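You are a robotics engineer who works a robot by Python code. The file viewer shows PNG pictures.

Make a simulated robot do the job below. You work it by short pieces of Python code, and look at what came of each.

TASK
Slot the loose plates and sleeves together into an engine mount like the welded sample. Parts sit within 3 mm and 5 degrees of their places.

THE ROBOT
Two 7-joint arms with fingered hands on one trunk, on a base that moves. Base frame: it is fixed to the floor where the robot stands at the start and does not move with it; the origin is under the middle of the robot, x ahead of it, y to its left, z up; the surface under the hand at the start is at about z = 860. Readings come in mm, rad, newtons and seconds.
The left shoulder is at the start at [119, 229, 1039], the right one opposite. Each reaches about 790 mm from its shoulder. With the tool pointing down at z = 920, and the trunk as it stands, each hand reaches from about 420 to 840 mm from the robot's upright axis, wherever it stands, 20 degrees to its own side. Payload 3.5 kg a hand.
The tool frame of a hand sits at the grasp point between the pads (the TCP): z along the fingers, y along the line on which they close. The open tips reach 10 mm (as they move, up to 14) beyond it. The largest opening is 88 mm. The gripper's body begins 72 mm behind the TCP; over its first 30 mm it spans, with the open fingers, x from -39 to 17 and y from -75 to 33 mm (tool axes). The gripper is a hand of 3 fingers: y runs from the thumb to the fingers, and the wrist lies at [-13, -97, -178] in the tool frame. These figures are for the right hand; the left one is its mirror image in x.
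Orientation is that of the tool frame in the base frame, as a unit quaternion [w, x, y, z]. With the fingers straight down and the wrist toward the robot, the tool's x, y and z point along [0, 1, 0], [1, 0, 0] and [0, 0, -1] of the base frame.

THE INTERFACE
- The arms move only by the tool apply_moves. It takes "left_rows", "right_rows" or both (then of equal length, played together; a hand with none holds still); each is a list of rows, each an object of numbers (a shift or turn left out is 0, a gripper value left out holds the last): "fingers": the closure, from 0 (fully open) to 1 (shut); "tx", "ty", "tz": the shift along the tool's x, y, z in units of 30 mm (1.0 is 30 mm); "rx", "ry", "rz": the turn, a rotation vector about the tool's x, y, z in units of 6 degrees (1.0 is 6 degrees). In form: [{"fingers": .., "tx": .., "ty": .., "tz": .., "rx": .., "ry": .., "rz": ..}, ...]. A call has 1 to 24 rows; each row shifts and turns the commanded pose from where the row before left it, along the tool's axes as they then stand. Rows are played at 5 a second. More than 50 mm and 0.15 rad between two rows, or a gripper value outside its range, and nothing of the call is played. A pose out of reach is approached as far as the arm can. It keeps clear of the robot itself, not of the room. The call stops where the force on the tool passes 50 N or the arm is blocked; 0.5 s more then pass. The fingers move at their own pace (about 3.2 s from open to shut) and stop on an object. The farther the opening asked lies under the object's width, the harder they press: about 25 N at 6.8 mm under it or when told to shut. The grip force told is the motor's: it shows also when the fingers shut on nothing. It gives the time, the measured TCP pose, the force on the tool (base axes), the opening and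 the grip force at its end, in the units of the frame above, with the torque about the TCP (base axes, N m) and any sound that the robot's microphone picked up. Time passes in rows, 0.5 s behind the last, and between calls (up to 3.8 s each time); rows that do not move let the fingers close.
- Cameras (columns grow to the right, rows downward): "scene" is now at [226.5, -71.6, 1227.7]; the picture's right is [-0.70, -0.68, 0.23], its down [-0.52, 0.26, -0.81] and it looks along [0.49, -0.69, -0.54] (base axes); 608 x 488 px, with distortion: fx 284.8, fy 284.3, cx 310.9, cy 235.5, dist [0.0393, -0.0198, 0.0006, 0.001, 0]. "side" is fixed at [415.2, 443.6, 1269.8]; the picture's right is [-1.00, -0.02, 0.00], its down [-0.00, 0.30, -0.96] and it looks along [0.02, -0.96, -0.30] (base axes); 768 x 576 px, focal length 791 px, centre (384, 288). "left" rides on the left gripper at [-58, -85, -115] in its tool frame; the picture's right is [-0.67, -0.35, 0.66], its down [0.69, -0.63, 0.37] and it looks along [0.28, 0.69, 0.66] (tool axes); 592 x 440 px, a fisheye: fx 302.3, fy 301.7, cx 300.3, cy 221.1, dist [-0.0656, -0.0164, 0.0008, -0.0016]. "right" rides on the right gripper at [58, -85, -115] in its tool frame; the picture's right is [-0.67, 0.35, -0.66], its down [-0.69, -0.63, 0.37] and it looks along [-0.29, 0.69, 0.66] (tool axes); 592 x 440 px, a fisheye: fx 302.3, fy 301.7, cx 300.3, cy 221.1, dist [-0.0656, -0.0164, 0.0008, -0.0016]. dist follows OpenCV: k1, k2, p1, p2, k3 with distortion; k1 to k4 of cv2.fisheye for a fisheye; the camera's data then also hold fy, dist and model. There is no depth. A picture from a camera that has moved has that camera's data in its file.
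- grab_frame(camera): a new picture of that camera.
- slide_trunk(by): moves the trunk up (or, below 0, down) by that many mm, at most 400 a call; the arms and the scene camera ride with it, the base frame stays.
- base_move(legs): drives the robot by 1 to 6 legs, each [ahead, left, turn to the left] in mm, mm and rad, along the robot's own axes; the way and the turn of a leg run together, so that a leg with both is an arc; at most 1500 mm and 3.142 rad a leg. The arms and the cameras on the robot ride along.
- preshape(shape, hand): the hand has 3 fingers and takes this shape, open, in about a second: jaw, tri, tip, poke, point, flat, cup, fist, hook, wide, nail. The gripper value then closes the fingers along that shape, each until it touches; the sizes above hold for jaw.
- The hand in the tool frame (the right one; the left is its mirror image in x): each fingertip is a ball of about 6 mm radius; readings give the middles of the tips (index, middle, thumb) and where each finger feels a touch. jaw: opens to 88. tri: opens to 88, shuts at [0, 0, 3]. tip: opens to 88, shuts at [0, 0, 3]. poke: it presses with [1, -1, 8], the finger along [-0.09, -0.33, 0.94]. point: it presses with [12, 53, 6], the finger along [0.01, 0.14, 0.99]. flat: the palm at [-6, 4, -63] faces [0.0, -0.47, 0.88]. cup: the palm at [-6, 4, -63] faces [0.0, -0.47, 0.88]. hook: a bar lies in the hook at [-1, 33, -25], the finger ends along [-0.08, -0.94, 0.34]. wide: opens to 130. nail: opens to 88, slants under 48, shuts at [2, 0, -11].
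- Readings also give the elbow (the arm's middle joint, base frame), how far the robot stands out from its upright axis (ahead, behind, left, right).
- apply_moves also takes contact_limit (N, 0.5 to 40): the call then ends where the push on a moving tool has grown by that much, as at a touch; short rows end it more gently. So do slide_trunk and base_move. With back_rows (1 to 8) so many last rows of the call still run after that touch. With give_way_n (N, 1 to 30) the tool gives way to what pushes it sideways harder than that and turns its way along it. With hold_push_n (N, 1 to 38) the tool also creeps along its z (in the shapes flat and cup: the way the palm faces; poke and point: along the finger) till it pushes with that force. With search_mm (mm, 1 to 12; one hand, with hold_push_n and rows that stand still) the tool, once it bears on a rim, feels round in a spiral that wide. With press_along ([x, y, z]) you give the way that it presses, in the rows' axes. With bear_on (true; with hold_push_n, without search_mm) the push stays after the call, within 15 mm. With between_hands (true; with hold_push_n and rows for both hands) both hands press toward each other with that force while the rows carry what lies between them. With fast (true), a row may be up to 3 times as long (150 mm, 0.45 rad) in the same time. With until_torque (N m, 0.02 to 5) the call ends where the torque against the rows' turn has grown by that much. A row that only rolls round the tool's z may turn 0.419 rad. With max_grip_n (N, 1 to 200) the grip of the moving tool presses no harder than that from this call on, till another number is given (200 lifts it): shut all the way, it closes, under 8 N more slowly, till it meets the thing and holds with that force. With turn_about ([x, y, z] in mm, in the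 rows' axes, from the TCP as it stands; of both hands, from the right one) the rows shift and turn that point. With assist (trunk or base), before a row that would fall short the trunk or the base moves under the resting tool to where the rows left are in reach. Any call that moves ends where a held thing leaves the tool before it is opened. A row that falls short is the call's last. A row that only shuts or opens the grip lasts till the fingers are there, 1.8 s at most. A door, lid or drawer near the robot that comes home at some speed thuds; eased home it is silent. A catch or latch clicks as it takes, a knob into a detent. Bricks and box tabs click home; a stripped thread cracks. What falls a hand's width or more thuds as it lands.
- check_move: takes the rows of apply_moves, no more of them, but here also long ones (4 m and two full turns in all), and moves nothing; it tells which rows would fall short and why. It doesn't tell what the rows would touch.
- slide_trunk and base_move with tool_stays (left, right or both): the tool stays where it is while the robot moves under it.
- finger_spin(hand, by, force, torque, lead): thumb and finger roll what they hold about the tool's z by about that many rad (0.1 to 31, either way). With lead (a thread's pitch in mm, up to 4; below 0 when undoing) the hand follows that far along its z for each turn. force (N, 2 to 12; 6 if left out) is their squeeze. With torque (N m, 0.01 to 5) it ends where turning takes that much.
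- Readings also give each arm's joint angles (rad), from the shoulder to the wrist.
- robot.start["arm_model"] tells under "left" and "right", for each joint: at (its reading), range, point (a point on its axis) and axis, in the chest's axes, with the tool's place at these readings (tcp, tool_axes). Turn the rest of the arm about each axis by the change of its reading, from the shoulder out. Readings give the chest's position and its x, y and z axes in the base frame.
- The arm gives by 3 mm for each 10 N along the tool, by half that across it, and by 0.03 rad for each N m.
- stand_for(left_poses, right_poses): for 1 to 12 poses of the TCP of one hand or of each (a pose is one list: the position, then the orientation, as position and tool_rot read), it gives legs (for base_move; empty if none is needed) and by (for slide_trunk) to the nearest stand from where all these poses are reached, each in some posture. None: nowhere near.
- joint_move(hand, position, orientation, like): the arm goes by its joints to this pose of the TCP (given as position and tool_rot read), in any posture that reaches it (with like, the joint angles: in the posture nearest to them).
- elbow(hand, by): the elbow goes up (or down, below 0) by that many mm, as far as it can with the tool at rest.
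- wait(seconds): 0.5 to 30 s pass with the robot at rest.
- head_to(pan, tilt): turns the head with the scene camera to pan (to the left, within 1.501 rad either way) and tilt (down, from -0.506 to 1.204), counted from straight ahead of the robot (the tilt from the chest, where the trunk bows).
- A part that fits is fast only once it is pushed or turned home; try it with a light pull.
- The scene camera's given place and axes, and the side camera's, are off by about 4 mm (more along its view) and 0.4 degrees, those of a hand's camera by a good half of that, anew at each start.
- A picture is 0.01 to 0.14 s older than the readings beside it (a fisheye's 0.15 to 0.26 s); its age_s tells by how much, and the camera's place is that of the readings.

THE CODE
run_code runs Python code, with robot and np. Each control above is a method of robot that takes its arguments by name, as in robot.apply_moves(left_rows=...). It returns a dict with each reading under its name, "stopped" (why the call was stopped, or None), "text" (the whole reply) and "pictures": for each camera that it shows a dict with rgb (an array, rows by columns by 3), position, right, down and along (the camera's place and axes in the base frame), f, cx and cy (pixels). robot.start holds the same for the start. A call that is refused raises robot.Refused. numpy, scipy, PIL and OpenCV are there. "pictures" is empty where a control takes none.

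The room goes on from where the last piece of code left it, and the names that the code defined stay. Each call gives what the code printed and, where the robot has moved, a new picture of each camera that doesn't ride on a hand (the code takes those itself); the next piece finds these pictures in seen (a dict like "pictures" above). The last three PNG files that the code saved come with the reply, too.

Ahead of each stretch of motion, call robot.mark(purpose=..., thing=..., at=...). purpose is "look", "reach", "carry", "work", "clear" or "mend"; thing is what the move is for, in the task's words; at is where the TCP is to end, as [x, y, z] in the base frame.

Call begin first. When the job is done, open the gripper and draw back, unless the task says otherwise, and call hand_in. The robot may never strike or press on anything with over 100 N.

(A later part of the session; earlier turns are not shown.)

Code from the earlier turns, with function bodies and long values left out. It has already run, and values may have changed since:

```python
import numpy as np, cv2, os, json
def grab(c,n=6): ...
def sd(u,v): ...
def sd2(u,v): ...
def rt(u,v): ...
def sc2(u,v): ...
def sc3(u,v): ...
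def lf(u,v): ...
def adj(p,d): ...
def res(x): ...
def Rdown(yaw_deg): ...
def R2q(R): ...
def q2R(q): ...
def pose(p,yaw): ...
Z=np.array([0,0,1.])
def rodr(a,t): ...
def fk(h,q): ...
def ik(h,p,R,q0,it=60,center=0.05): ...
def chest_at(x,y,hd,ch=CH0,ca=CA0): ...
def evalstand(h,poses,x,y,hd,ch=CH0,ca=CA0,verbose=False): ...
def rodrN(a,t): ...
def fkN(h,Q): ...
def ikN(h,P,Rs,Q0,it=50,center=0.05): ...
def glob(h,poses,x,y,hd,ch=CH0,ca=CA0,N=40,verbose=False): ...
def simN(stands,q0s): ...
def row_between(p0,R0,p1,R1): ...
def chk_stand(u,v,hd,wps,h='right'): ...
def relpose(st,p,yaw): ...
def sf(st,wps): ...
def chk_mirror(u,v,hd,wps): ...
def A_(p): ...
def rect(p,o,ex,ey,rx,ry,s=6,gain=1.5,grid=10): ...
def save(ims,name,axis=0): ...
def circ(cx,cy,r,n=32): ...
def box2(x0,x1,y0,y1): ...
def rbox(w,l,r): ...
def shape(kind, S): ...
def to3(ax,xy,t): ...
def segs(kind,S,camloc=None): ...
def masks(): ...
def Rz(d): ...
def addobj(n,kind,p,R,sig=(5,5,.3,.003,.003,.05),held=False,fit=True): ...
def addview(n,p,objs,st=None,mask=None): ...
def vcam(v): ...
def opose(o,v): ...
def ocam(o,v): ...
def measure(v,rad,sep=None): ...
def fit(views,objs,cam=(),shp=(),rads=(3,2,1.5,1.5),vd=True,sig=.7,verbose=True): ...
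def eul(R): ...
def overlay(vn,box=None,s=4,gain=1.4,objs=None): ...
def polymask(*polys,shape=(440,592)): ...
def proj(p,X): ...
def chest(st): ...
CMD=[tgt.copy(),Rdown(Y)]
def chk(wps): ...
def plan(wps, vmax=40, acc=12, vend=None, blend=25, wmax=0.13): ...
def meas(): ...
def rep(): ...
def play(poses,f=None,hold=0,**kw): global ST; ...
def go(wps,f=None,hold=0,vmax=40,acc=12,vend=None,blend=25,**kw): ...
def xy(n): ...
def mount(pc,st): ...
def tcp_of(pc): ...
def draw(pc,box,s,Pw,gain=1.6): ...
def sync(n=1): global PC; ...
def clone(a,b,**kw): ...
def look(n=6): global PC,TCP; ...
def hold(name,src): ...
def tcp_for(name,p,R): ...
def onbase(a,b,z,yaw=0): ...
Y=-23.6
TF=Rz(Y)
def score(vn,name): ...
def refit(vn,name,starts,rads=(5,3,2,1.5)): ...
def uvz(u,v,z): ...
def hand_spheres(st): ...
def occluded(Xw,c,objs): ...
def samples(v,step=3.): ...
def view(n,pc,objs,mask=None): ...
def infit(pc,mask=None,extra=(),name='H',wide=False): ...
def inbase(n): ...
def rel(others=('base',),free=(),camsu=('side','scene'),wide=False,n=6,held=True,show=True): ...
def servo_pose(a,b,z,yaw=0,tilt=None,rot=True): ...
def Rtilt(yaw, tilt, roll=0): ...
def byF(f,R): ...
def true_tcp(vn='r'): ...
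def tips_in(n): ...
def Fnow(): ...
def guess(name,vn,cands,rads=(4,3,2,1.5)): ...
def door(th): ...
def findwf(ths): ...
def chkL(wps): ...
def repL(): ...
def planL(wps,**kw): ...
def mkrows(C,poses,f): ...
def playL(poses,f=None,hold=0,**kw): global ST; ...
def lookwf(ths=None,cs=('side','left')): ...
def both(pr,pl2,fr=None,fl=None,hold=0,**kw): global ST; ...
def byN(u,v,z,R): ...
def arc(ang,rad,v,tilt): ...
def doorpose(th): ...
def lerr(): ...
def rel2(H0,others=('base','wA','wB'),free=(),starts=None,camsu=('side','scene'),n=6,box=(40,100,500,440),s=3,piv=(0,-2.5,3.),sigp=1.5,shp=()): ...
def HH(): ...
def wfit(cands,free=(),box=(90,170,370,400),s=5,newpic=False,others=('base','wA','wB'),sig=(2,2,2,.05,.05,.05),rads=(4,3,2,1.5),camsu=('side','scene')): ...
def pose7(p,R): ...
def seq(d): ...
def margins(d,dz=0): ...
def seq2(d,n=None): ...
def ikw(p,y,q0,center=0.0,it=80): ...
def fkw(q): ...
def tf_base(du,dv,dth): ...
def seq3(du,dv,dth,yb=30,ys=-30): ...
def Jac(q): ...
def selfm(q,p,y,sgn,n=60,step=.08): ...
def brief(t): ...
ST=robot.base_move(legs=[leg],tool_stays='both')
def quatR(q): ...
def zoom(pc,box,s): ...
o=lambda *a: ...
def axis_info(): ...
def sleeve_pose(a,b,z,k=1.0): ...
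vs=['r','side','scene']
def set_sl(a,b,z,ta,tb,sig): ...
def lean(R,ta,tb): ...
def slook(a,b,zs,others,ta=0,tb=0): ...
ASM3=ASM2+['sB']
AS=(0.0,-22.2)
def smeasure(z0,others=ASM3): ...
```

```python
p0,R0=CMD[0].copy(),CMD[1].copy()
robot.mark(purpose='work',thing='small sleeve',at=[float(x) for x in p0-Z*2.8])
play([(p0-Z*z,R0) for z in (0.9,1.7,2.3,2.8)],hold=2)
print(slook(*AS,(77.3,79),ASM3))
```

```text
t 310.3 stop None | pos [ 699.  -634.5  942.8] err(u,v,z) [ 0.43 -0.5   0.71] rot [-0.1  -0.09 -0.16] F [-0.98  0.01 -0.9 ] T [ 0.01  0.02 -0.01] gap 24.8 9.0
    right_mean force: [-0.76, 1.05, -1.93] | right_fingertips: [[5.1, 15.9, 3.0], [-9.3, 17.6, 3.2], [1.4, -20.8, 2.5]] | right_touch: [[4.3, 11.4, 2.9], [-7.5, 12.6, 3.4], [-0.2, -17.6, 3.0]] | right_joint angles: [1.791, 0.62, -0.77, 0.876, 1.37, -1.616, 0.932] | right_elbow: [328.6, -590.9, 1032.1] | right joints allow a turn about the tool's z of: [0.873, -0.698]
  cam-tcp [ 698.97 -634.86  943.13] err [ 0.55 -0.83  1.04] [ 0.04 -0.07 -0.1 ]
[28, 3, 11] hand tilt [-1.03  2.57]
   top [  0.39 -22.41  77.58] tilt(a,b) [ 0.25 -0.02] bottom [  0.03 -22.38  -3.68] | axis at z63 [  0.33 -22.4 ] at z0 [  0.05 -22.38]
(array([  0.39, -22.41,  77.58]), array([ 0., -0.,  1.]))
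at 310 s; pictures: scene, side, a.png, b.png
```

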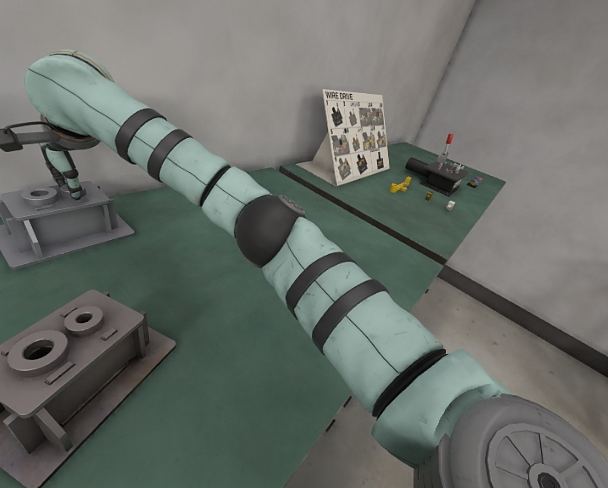

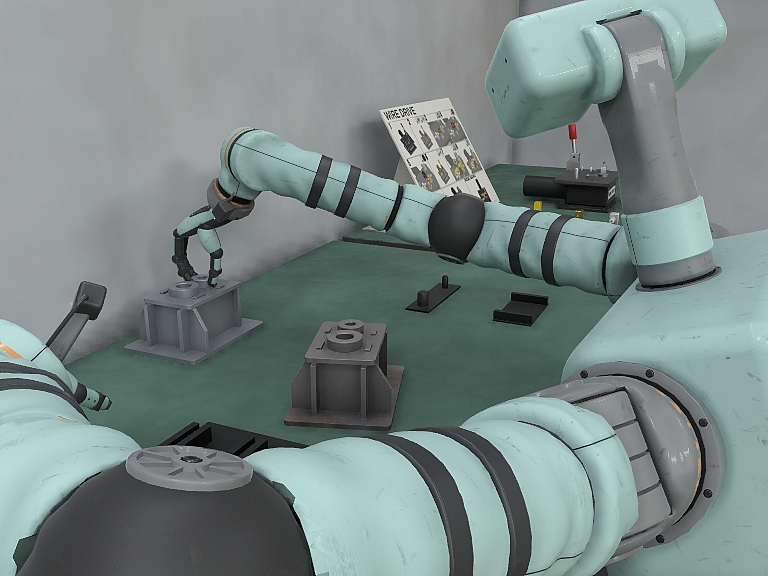

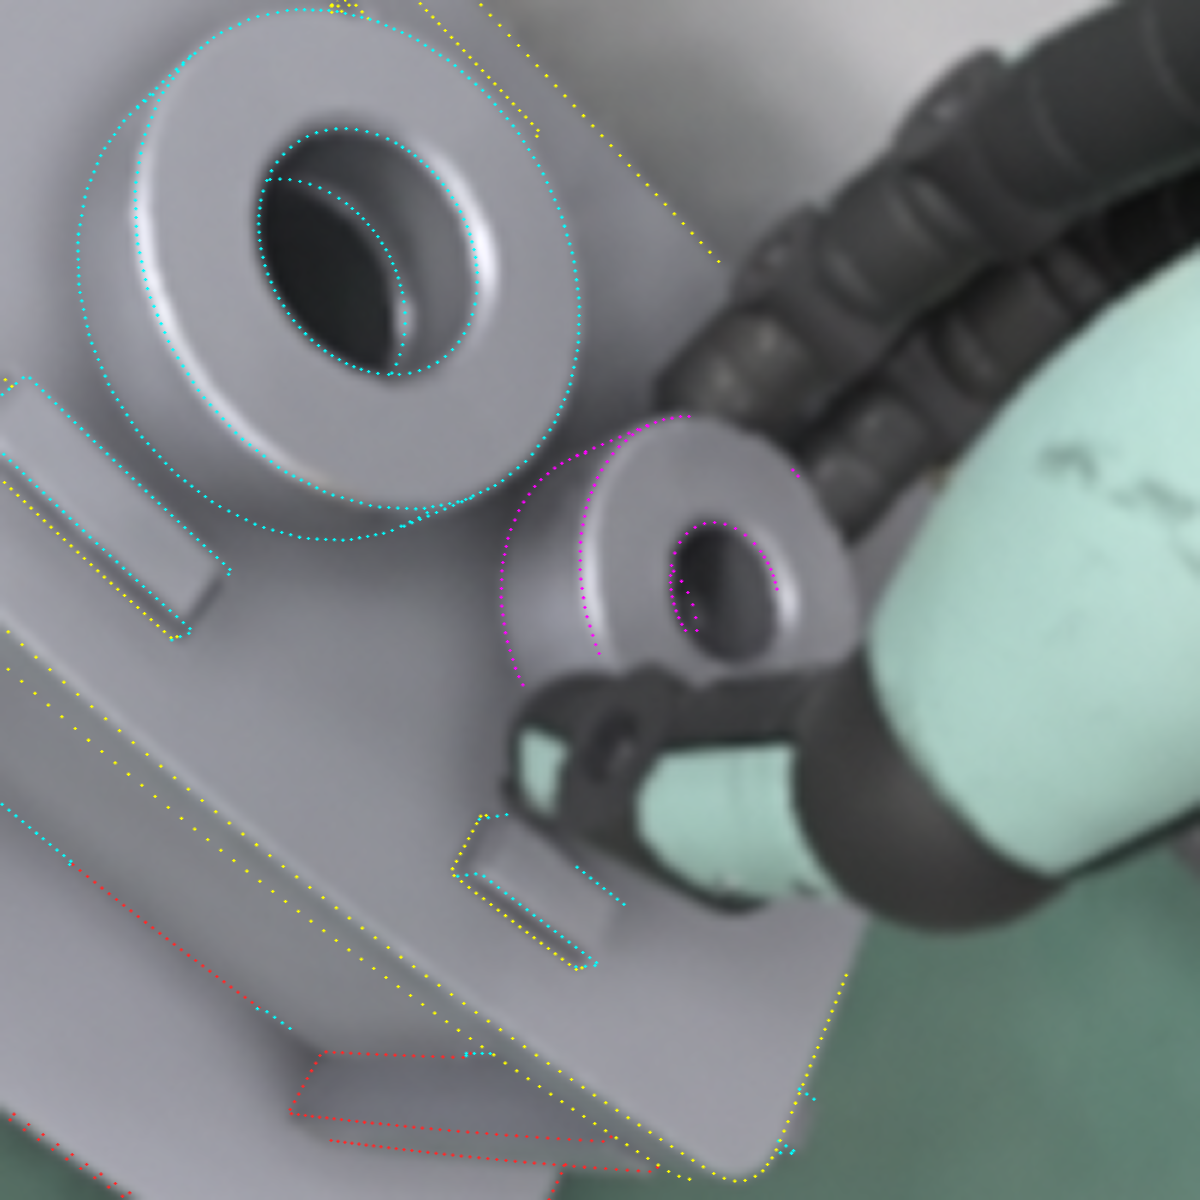

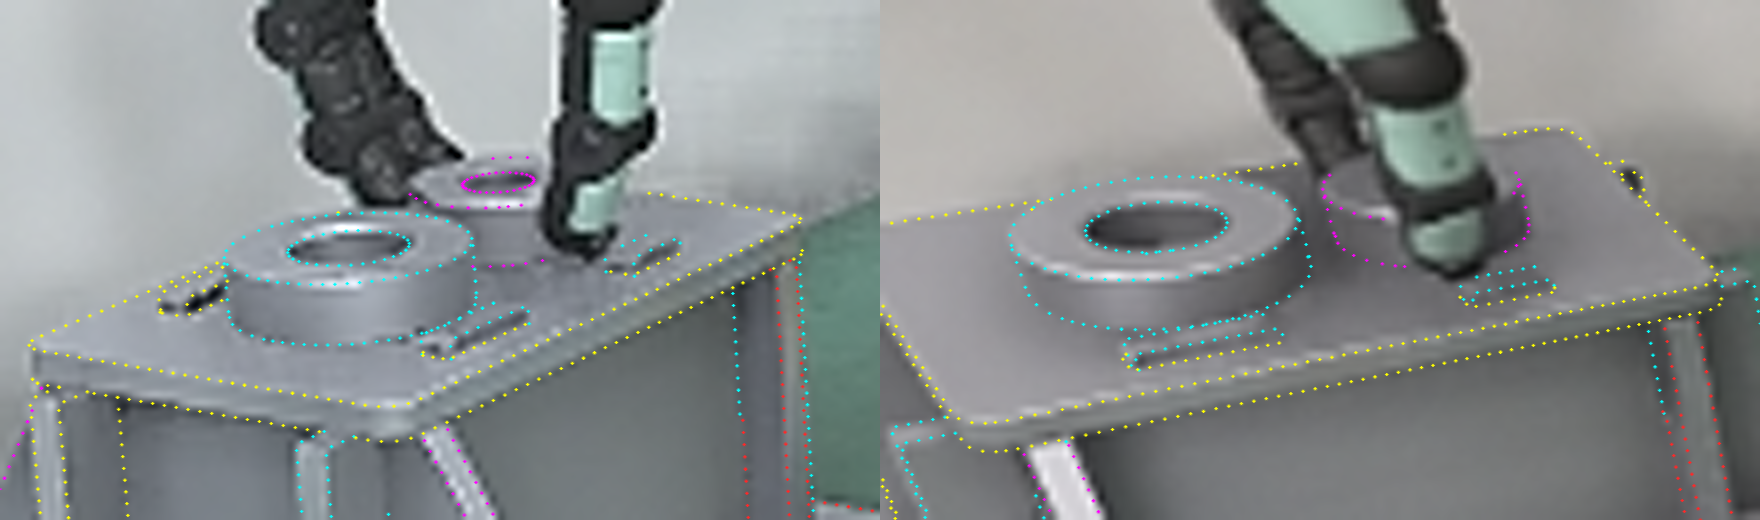

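```python
p0,R0=CMD[0].copy(),CMD[1].copy()
robot.mark(purpose='work',thing='small sleeve',at=[float(x) for x in p0-Z*1.1])
play([(p0-Z*z,R0) for z in (0.6,1.1)],hold=2)
print(slook(*AS,(77.3,),ASM3))
```

```text
t 311.2 stop None | pos [ 698.6 -634.5  942.4] err(u,v,z) [ 0.07 -0.66  1.41] rot [-0.1  -0.09 -0.16] F [0.67 1.71 1.  ] T [ 0.07  0.02 -0.04] gap 24.9 9.2
    right_mean force: [0.2, 2.1, 0.53] | right_fingertips: [[5.1, 15.9, 3.0], [-9.3, 17.6, 3.2], [1.4, -20.8, 2.5]] | right_touch: [[3.3, 12.3, 3.1], [-8.6, 12.6, 2.5], [-0.6, -17.4, 2.4]] | right_joint angles: [1.789, 0.62, -0.77, 0.878, 1.37, -1.614, 0.932] | right_elbow: [329.2, -591.1, 1029.0] | right joints allow a turn about the tool's z of: [0.873, -0.698]
  cam-tcp [ 698.61 -634.98  942.86] err [ 0.27 -1.09  1.88] [ 0.04 -0.09 -0.1 ]
[30, 3, 11] hand tilt [-1.03  2.57]
   top [  0.4  -22.54  77.48] tilt(a,b) [ 0.08 -0.15] bottom [  0.3  -22.33  -3.78] | axis at z63 [  0.38 -22.5 ] at z0 [  0.3  -22.34]
(array([  0.4 , -22.54,  77.48]), array([ 0., -0.,  1.]))
at 311 s; pictures: scene, side, a.png, b.png
```

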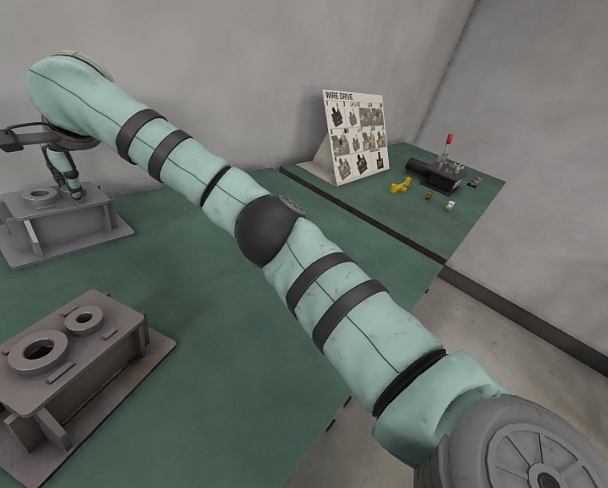

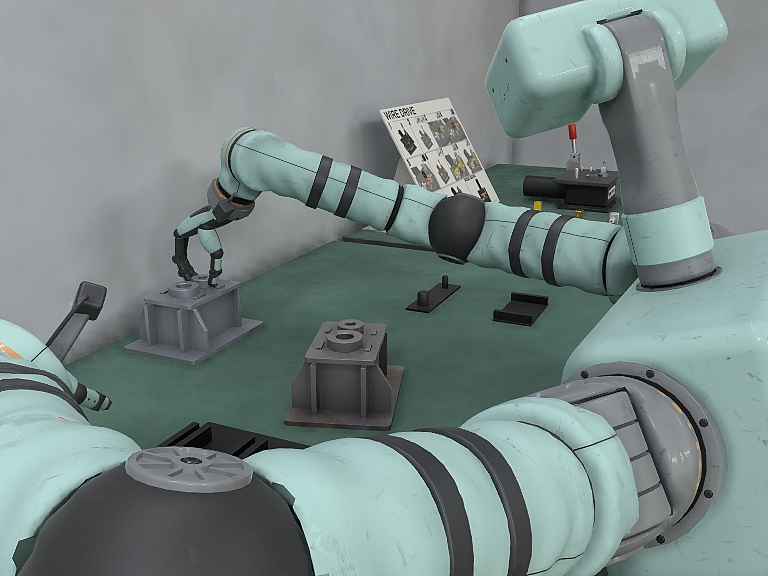

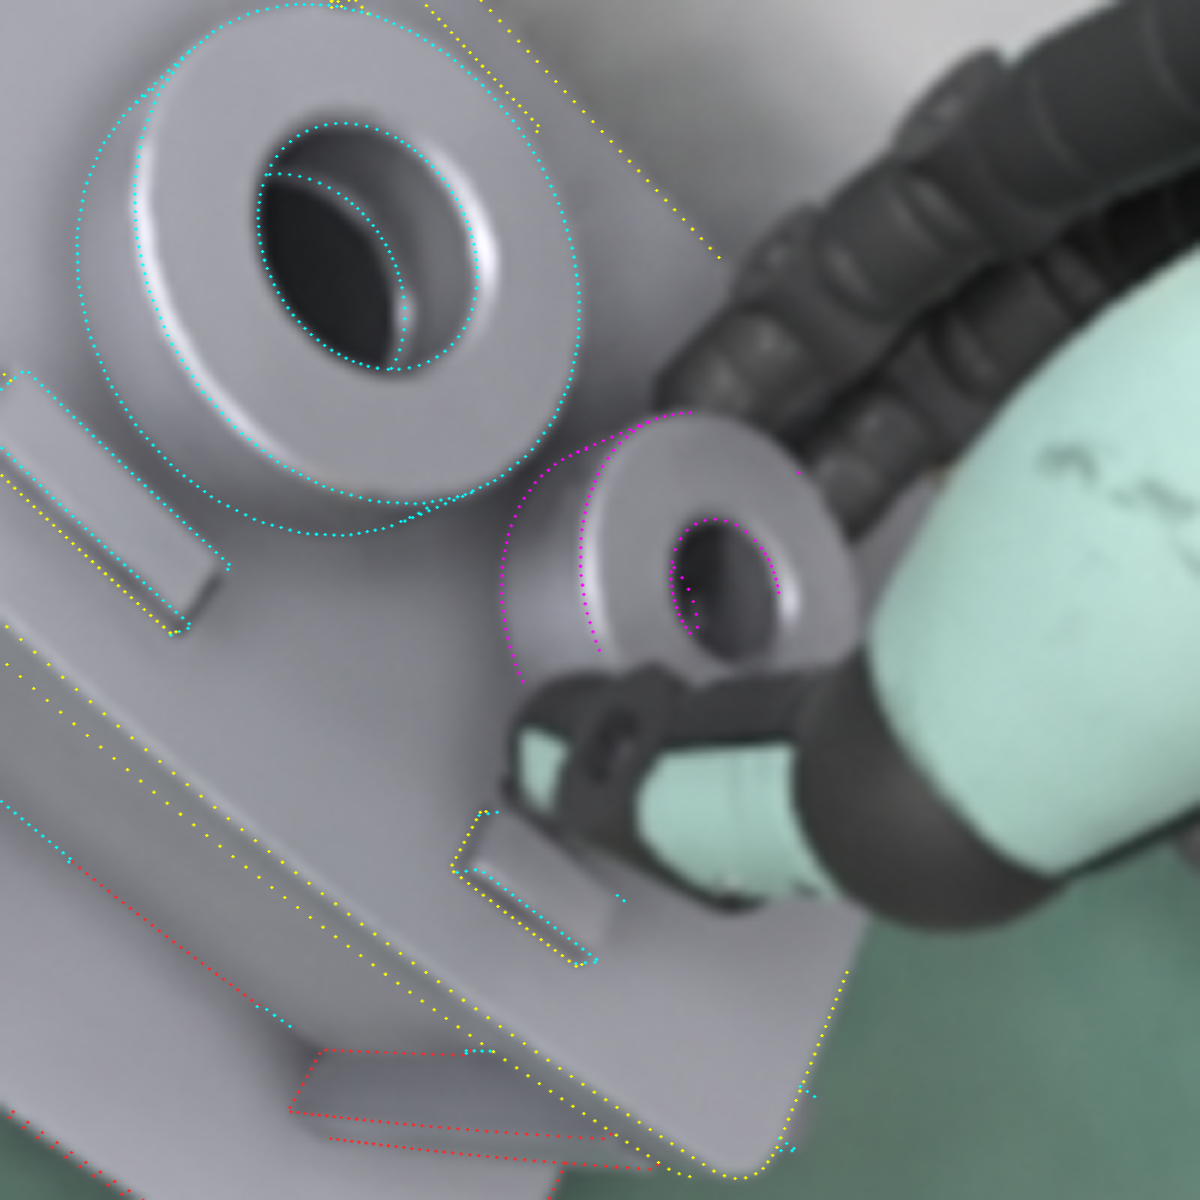

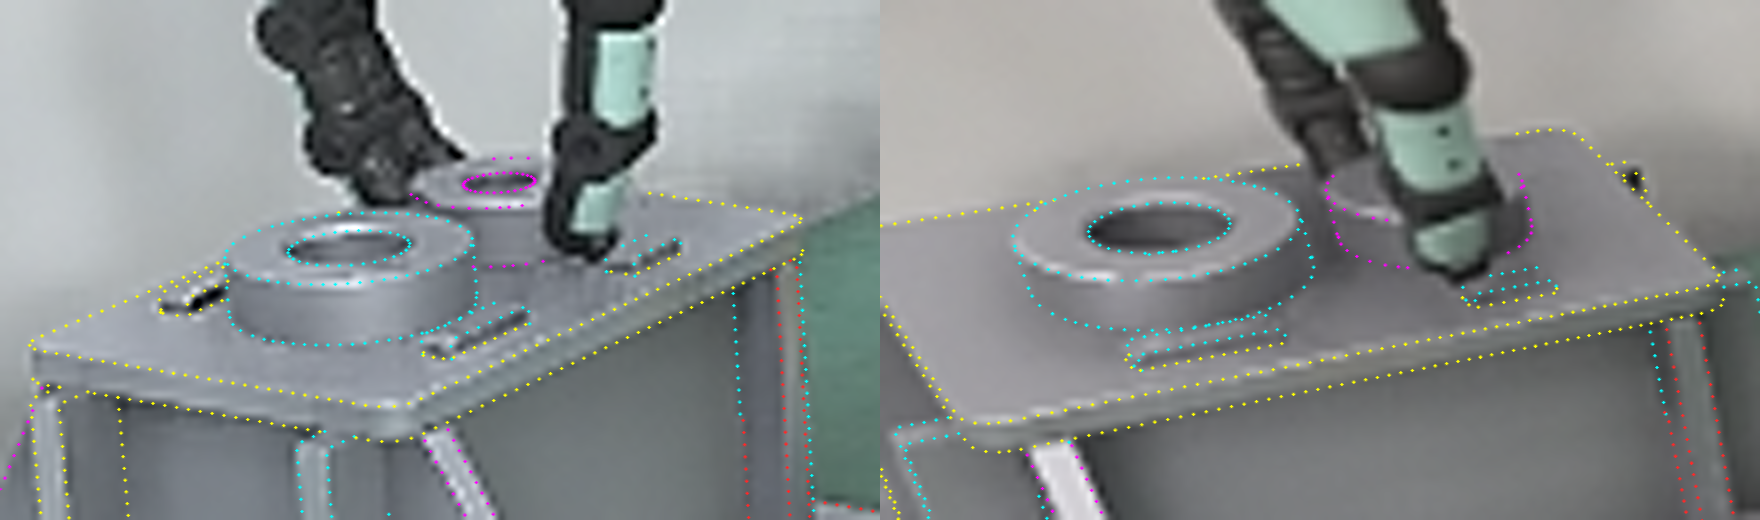

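```python
p0,R0=CMD[0].copy(),CMD[1].copy()
print(p0@TF)
for end in (uvz(760,-400,1000),uvz(770,-350,1000),uvz(750,-340,1010)):
    print(chk([(p0+Z*20,R0),(p0+Z*45,R0),(end,Y)]))
```

```text
[ 894.13 -301.09  940.99]
every row is in reach
every row is in reach
every row is in reach
at 311 s; pictures: scene, side
```

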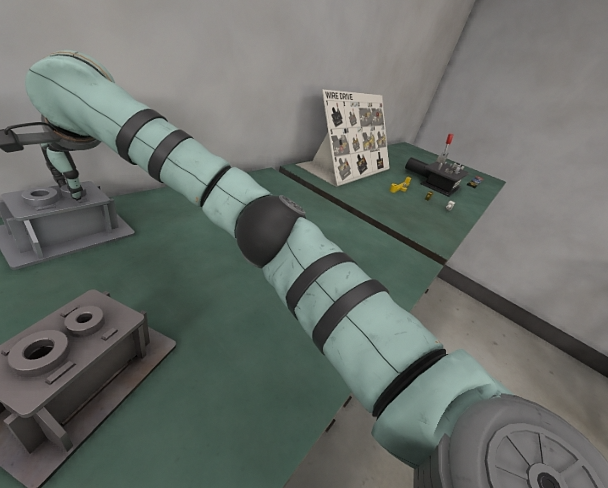

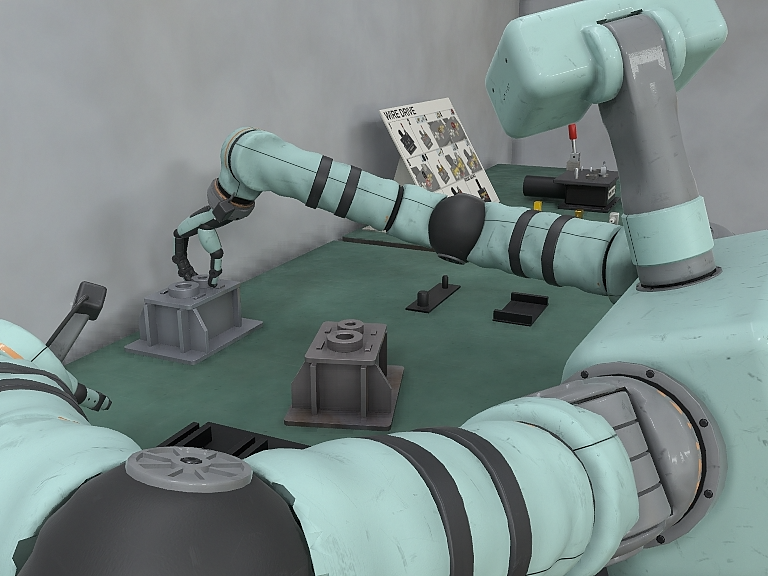

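```python
end=uvz(765,-350,1005)
robot.mark(purpose='clear',thing='small sleeve',at=[float(x) for x in end])
play([(p0+Z*z,R0) for z in (0.8,1.2,2.0,3.5)],f=0.5)
print({k:v for k,v in ST.items() if k not in('text','pictures') and 'right' in k and ('open' in k or 'grip' in k or 'touch' in k)})
tips=np.array(ST['right_fingertips']) if 'right_fingertips' in ST else None
print(tips)
if tips is not None and tips[0,1]-tips[2,1]>46 and not ST['stopped']:
    poses=plan([(p0+Z*55,R0),(end,Y)],vmax=35,acc=9,vend=10,blend=22)
    print(len(poses),[np.round(q@TF) for q,_ in poses])
    play(poses,f={4:0.0})
```

```text
t 314.3 stop None | pos [ 701.7 -632.5  944.3] err(u,v,z) [ 2.11  2.42 -0.19] rot [-0.1  -0.09 -0.16] F [-0.06 -0.35  1.  ] T [-0.02  0.05 -0.02] gap 44.2 0.0
    right_fingertips: [[5.1, 28.0, 2.5], [-9.0, 28.2, 4.0], [-0.2, -28.3, 2.5]] | right_touch: [-, -, [-1.1, -30.0, 9.3]] | right_joint angles: [1.798, 0.613, -0.77, 0.864, 1.37, -1.616, 0.929] | right_elbow: [329.9, -590.7, 1032.8] | right joints allow a turn about the tool's z of: [0.698, -0.698]
{'right_grip_force': 0.0, 'right_touch': [None, None, [-1.1, -30.0, 9.3]]}
[[  5.1  28.    2.5]
 [ -9.   28.2   4. ]
 [ -0.2 -28.3   2.5]]
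8 [array([ 894., -301.,  953.]), array([ 894., -301.,  971.]), array([ 885., -305.,  994.]), array([ 853., -317.,  999.]), array([ 820., -329., 1001.]), array([ 793., -340., 1003.]), array([ 774., -347., 1004.]), array([ 765., -350., 1005.])]
t 316.3 stop None | pos [ 560.1 -628.8 1005.3] err(u,v,z) [-0.01 -1.97  0.3 ] rot [ 0.13 -0.22  0.09] F [-0.63 -0.06 -0.4 ] T [ 0.    0.04 -0.04] gap 82.3 0.1
    right_fingertips: [[4.7, 49.1, 2.7], [-9.7, 49.6, 4.5], [-0.3, -50.9, 0.9]] | right_joint angles: [1.669, 1.056, -0.677, 1.595, 1.796, -1.981, 1.36] | right_elbow: [225.6, -676.8, 1038.6] | right joints allow a turn about the tool's z of: [1.745, -1.745]
at 316 s; pictures: scene, side
```

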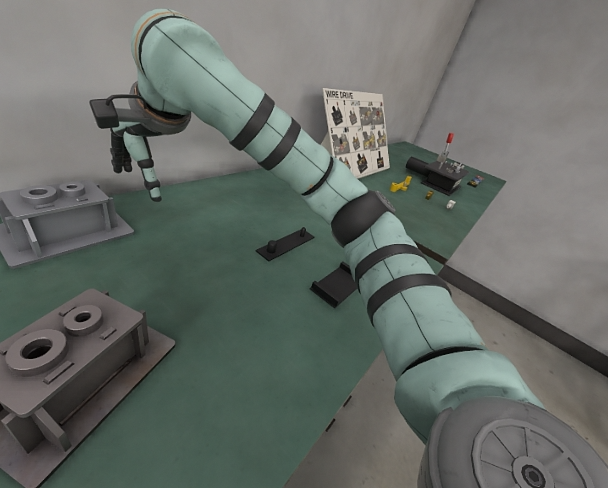

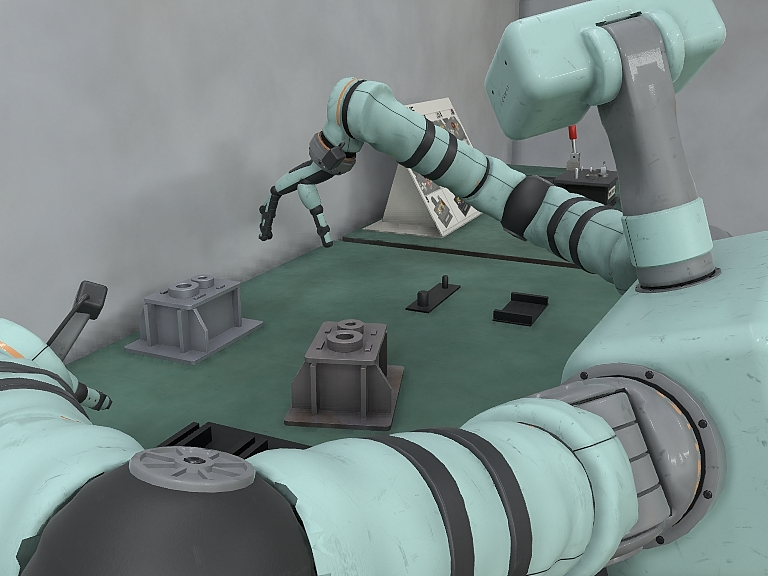

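```python
print(slook(*AS,(77.3,79,81),ASM3))
for n in ASM3[1:]+['Hw']:
    print(n,inbase(n),[round(score(v,n)) for v in vs])
pr=grab('right',6); ps=grab('side',6); pc=grab('scene',6)
save([zoom(ps,(110,255,280,375),6),zoom(ps,(260,310,430,430),6)],'a.png',1)
save([zoom(pc,(0,165,150,280),6),zoom(pc,(0,280,200,488),3.3)],'b.png',1) if False else save(zoom(pc,(0,165,200,488),4),'b.png')
save([zoom(pr,(0,0,592,440),2),overlay('r',(0,0,592,440),2)],'c.png',0)
```

```text
cam-tcp [ 561.03 -627.76 1005.05] err [ 0.43 -0.65  0.05] [ 0.07 -0.28  0.1 ]
[33, 12, 24] hand tilt [0.01 0.01]
   top [  0.28 -22.16  77.45] tilt(a,b) [-0.3  0.4] bottom [  0.7  -22.72  -3.81] | axis at z63 [  0.35 -22.26] at z0 [  0.68 -22.69]
(array([  0.28, -22.16,  77.45]), array([-0.01,  0.01,  1.  ]))
wA (array([28.11, -0.22, -0.01]), array([ 0.18, -0.15,  0.06])) [2, 24, 3]
wB (array([-27.95,  -0.2 ,  -0.02]), array([0.25, 0.09, 0.06])) [14, 33, 18]
cG (array([ 0.1 , 48.92,  0.17]), array([ 0.1 ,  0.65, 89.22])) [16, 40, 11]
cP (array([  0.3 , -50.38,   0.47]), array([-0.29, -0.07, 89.68])) [10, 15, 9]
tP (array([ 0.01, -0.29, 65.8 ]), array([-0.01,  0.01, -0.1 ])) [55, 48, 43]
sB (array([ 0.11, 19.81, 77.35]), array([-0.  ,  0.01, 23.59])) [33, 24, 36]
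Hw (array([  0.28, -22.16,  77.45]), array([-0.48, -0.11, 23.59])) [33, 12, 24]
at 316 s; pictures: b.png, c.png
```

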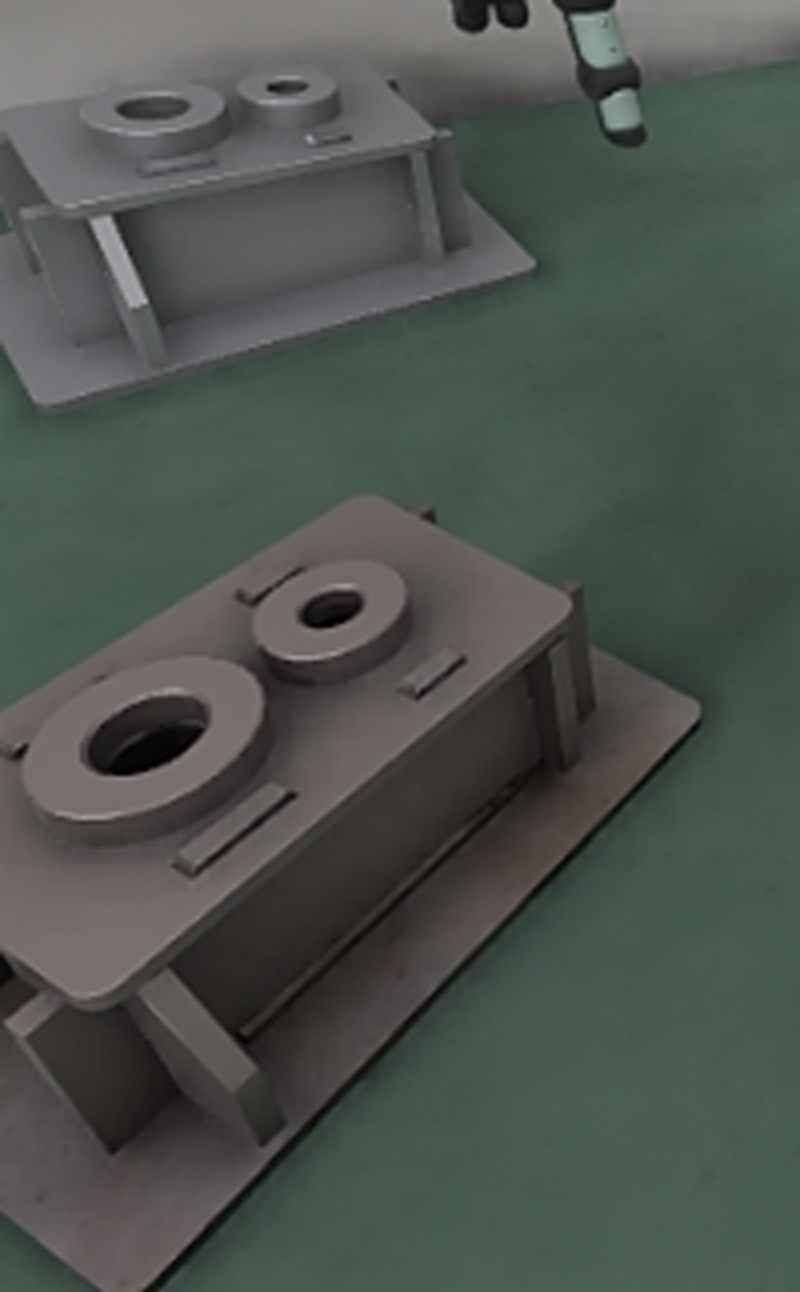

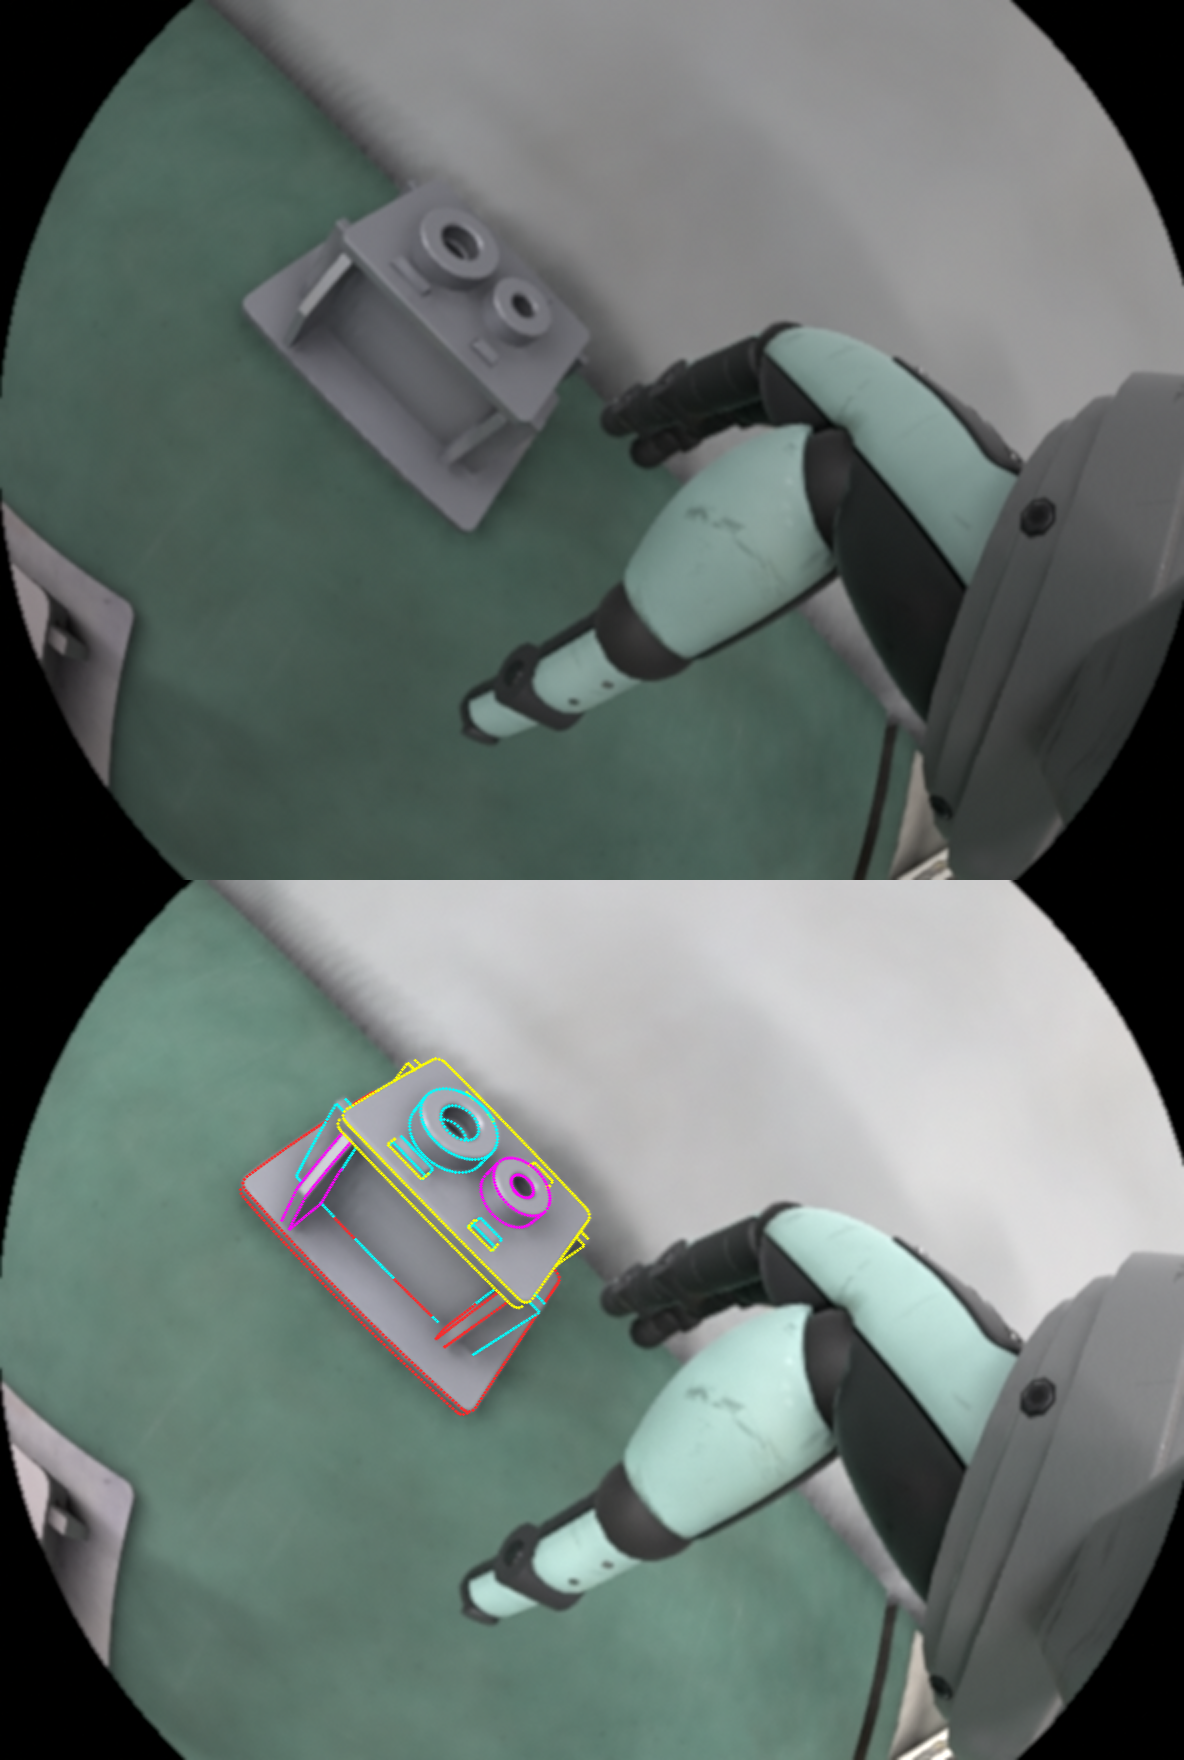

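```python
pl=grab('left',3)
save(zoom(pl,(0,0,592,440),2),'d.png')
save([zoom(ps,(110,255,280,375),5),zoom(ps,(260,310,430,430),5)],'e.png',1)
print(ST['text'])
```

```text
time_s: 316.3
left_position: [688.5, -171.6, 977.0]
left_tool_rot: [0.258, 0.74, 0.479, -0.394]
left_wrist_force: [0.2, 0.3, 0.2]
left_ft_torque: [-0.03, -0.01, -0.01]
left_finger_gap: 27.8
left_grip_force: 0.1
left_shape: jaw
left_fingertips: [[-4.6, 20.4, 3.7], [9.2, 20.6, 4.1], [0.2, -22.6, 2.4]]
left_joint angles: [1.36, 1.915, -1.044, 2.049, -0.803, 0.449, -2.759]
left_elbow: [484.8, 233.6, 1103.2]
right_position: [560.1, -628.8, 1005.3]
right_tool_rot: [0.001, 0.836, 0.548, 0.002]
right_wrist_force: [-0.6, 0.2, -0.4]
right_ft_torque: [0.02, 0.04, -0.04]
right_finger_gap: 82.3
right_grip_force: 0.1
right_shape: jaw
right_fingertips: [[4.7, 49.1, 2.7], [-9.7, 49.6, 4.5], [-0.3, -50.9, 0.9]]
right_joint angles: [1.669, 1.056, -0.677, 1.595, 1.796, -1.981, 1.36]
right_elbow: [225.6, -676.8, 1038.6]
right joints allow a turn about the tool's z of: [1.745, -1.745]
trunk travel left (down, up): [-106.0, 349.0]
robot x, y, heading: [86.1, -143.7, -0.491]
stands out: [713.0, 251.0, 595.0, 482.0]
chest position: [146.6, -174.9, 1014.5]
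chest axes: [[0.8356, -0.4473, -0.3188], [0.4718, 0.8817, -0.0004], [0.2813, -0.1501, 0.9478]]
head pan, tilt: [-0.829, 0.365]
at 316 s; pictures: d.png, e.png
```

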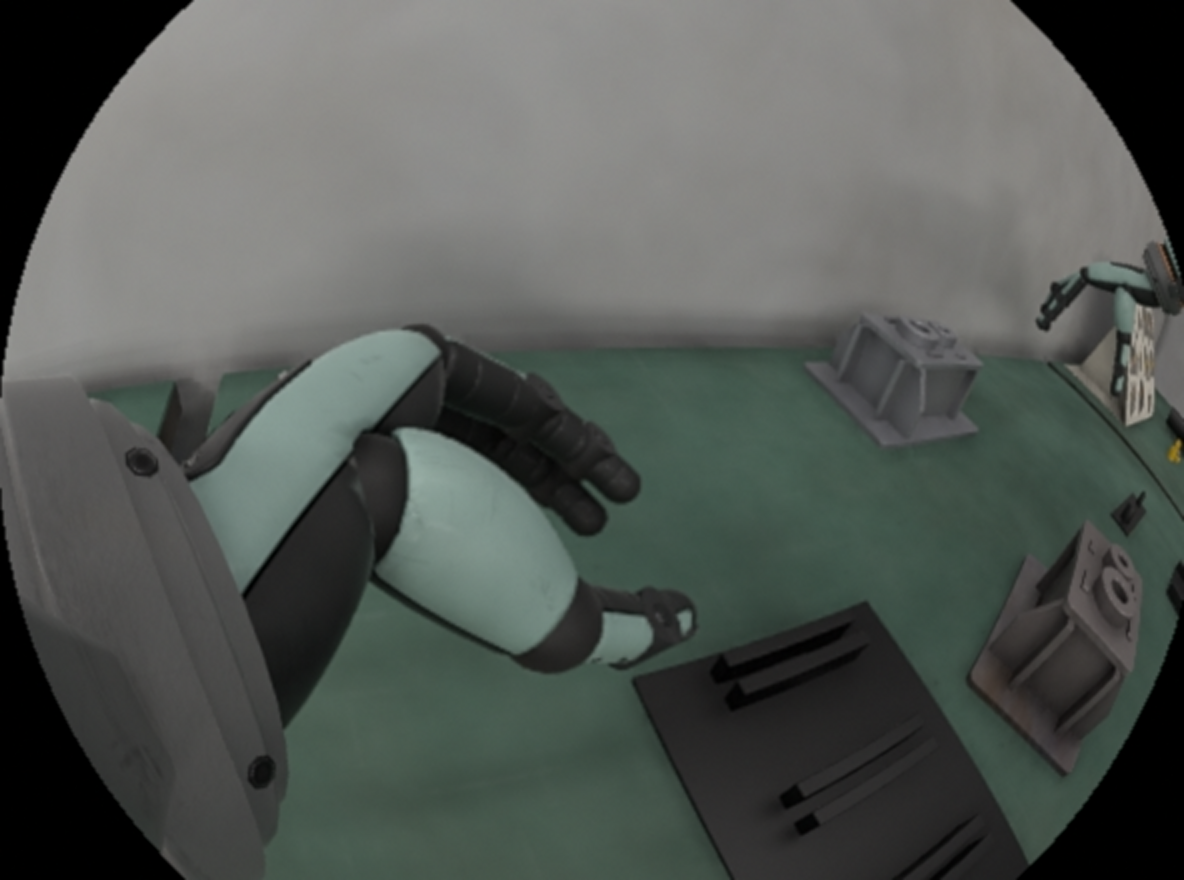

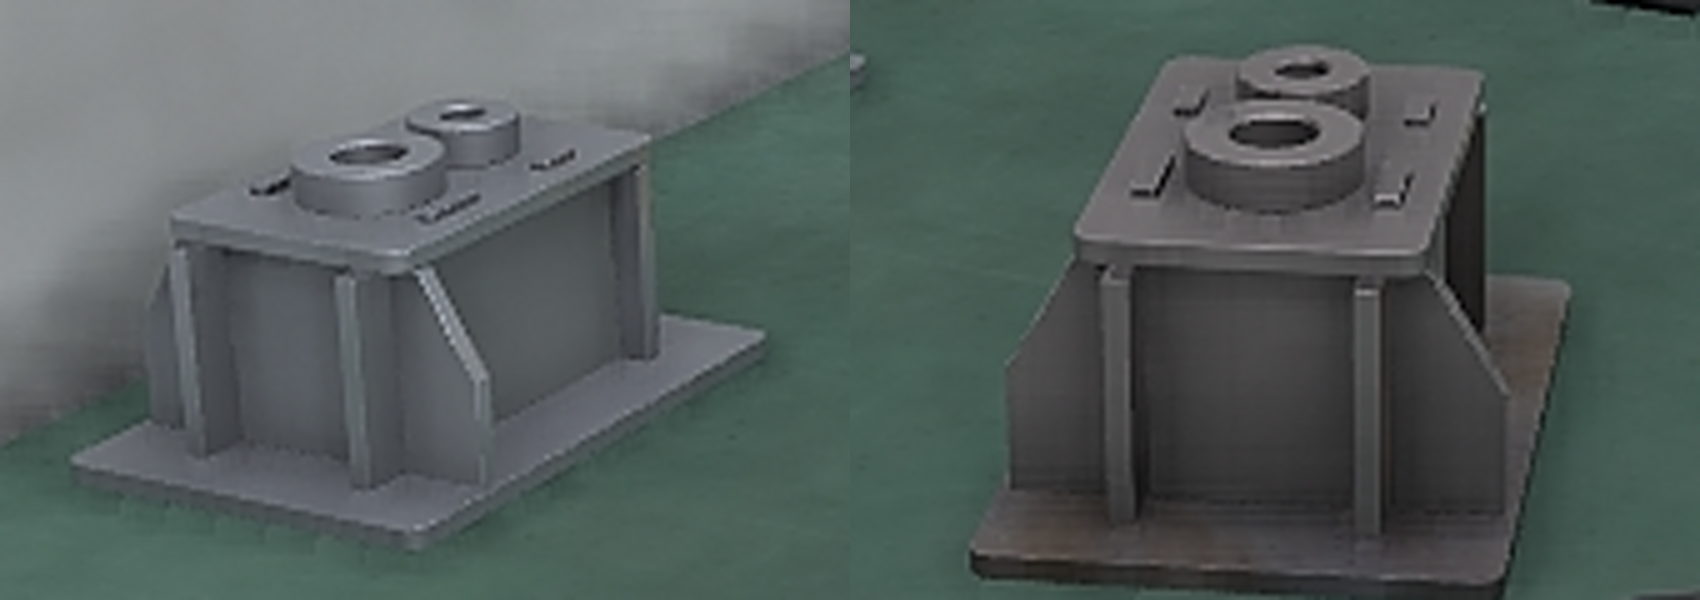

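Request:
hand_in()

```text
Handed in.
```

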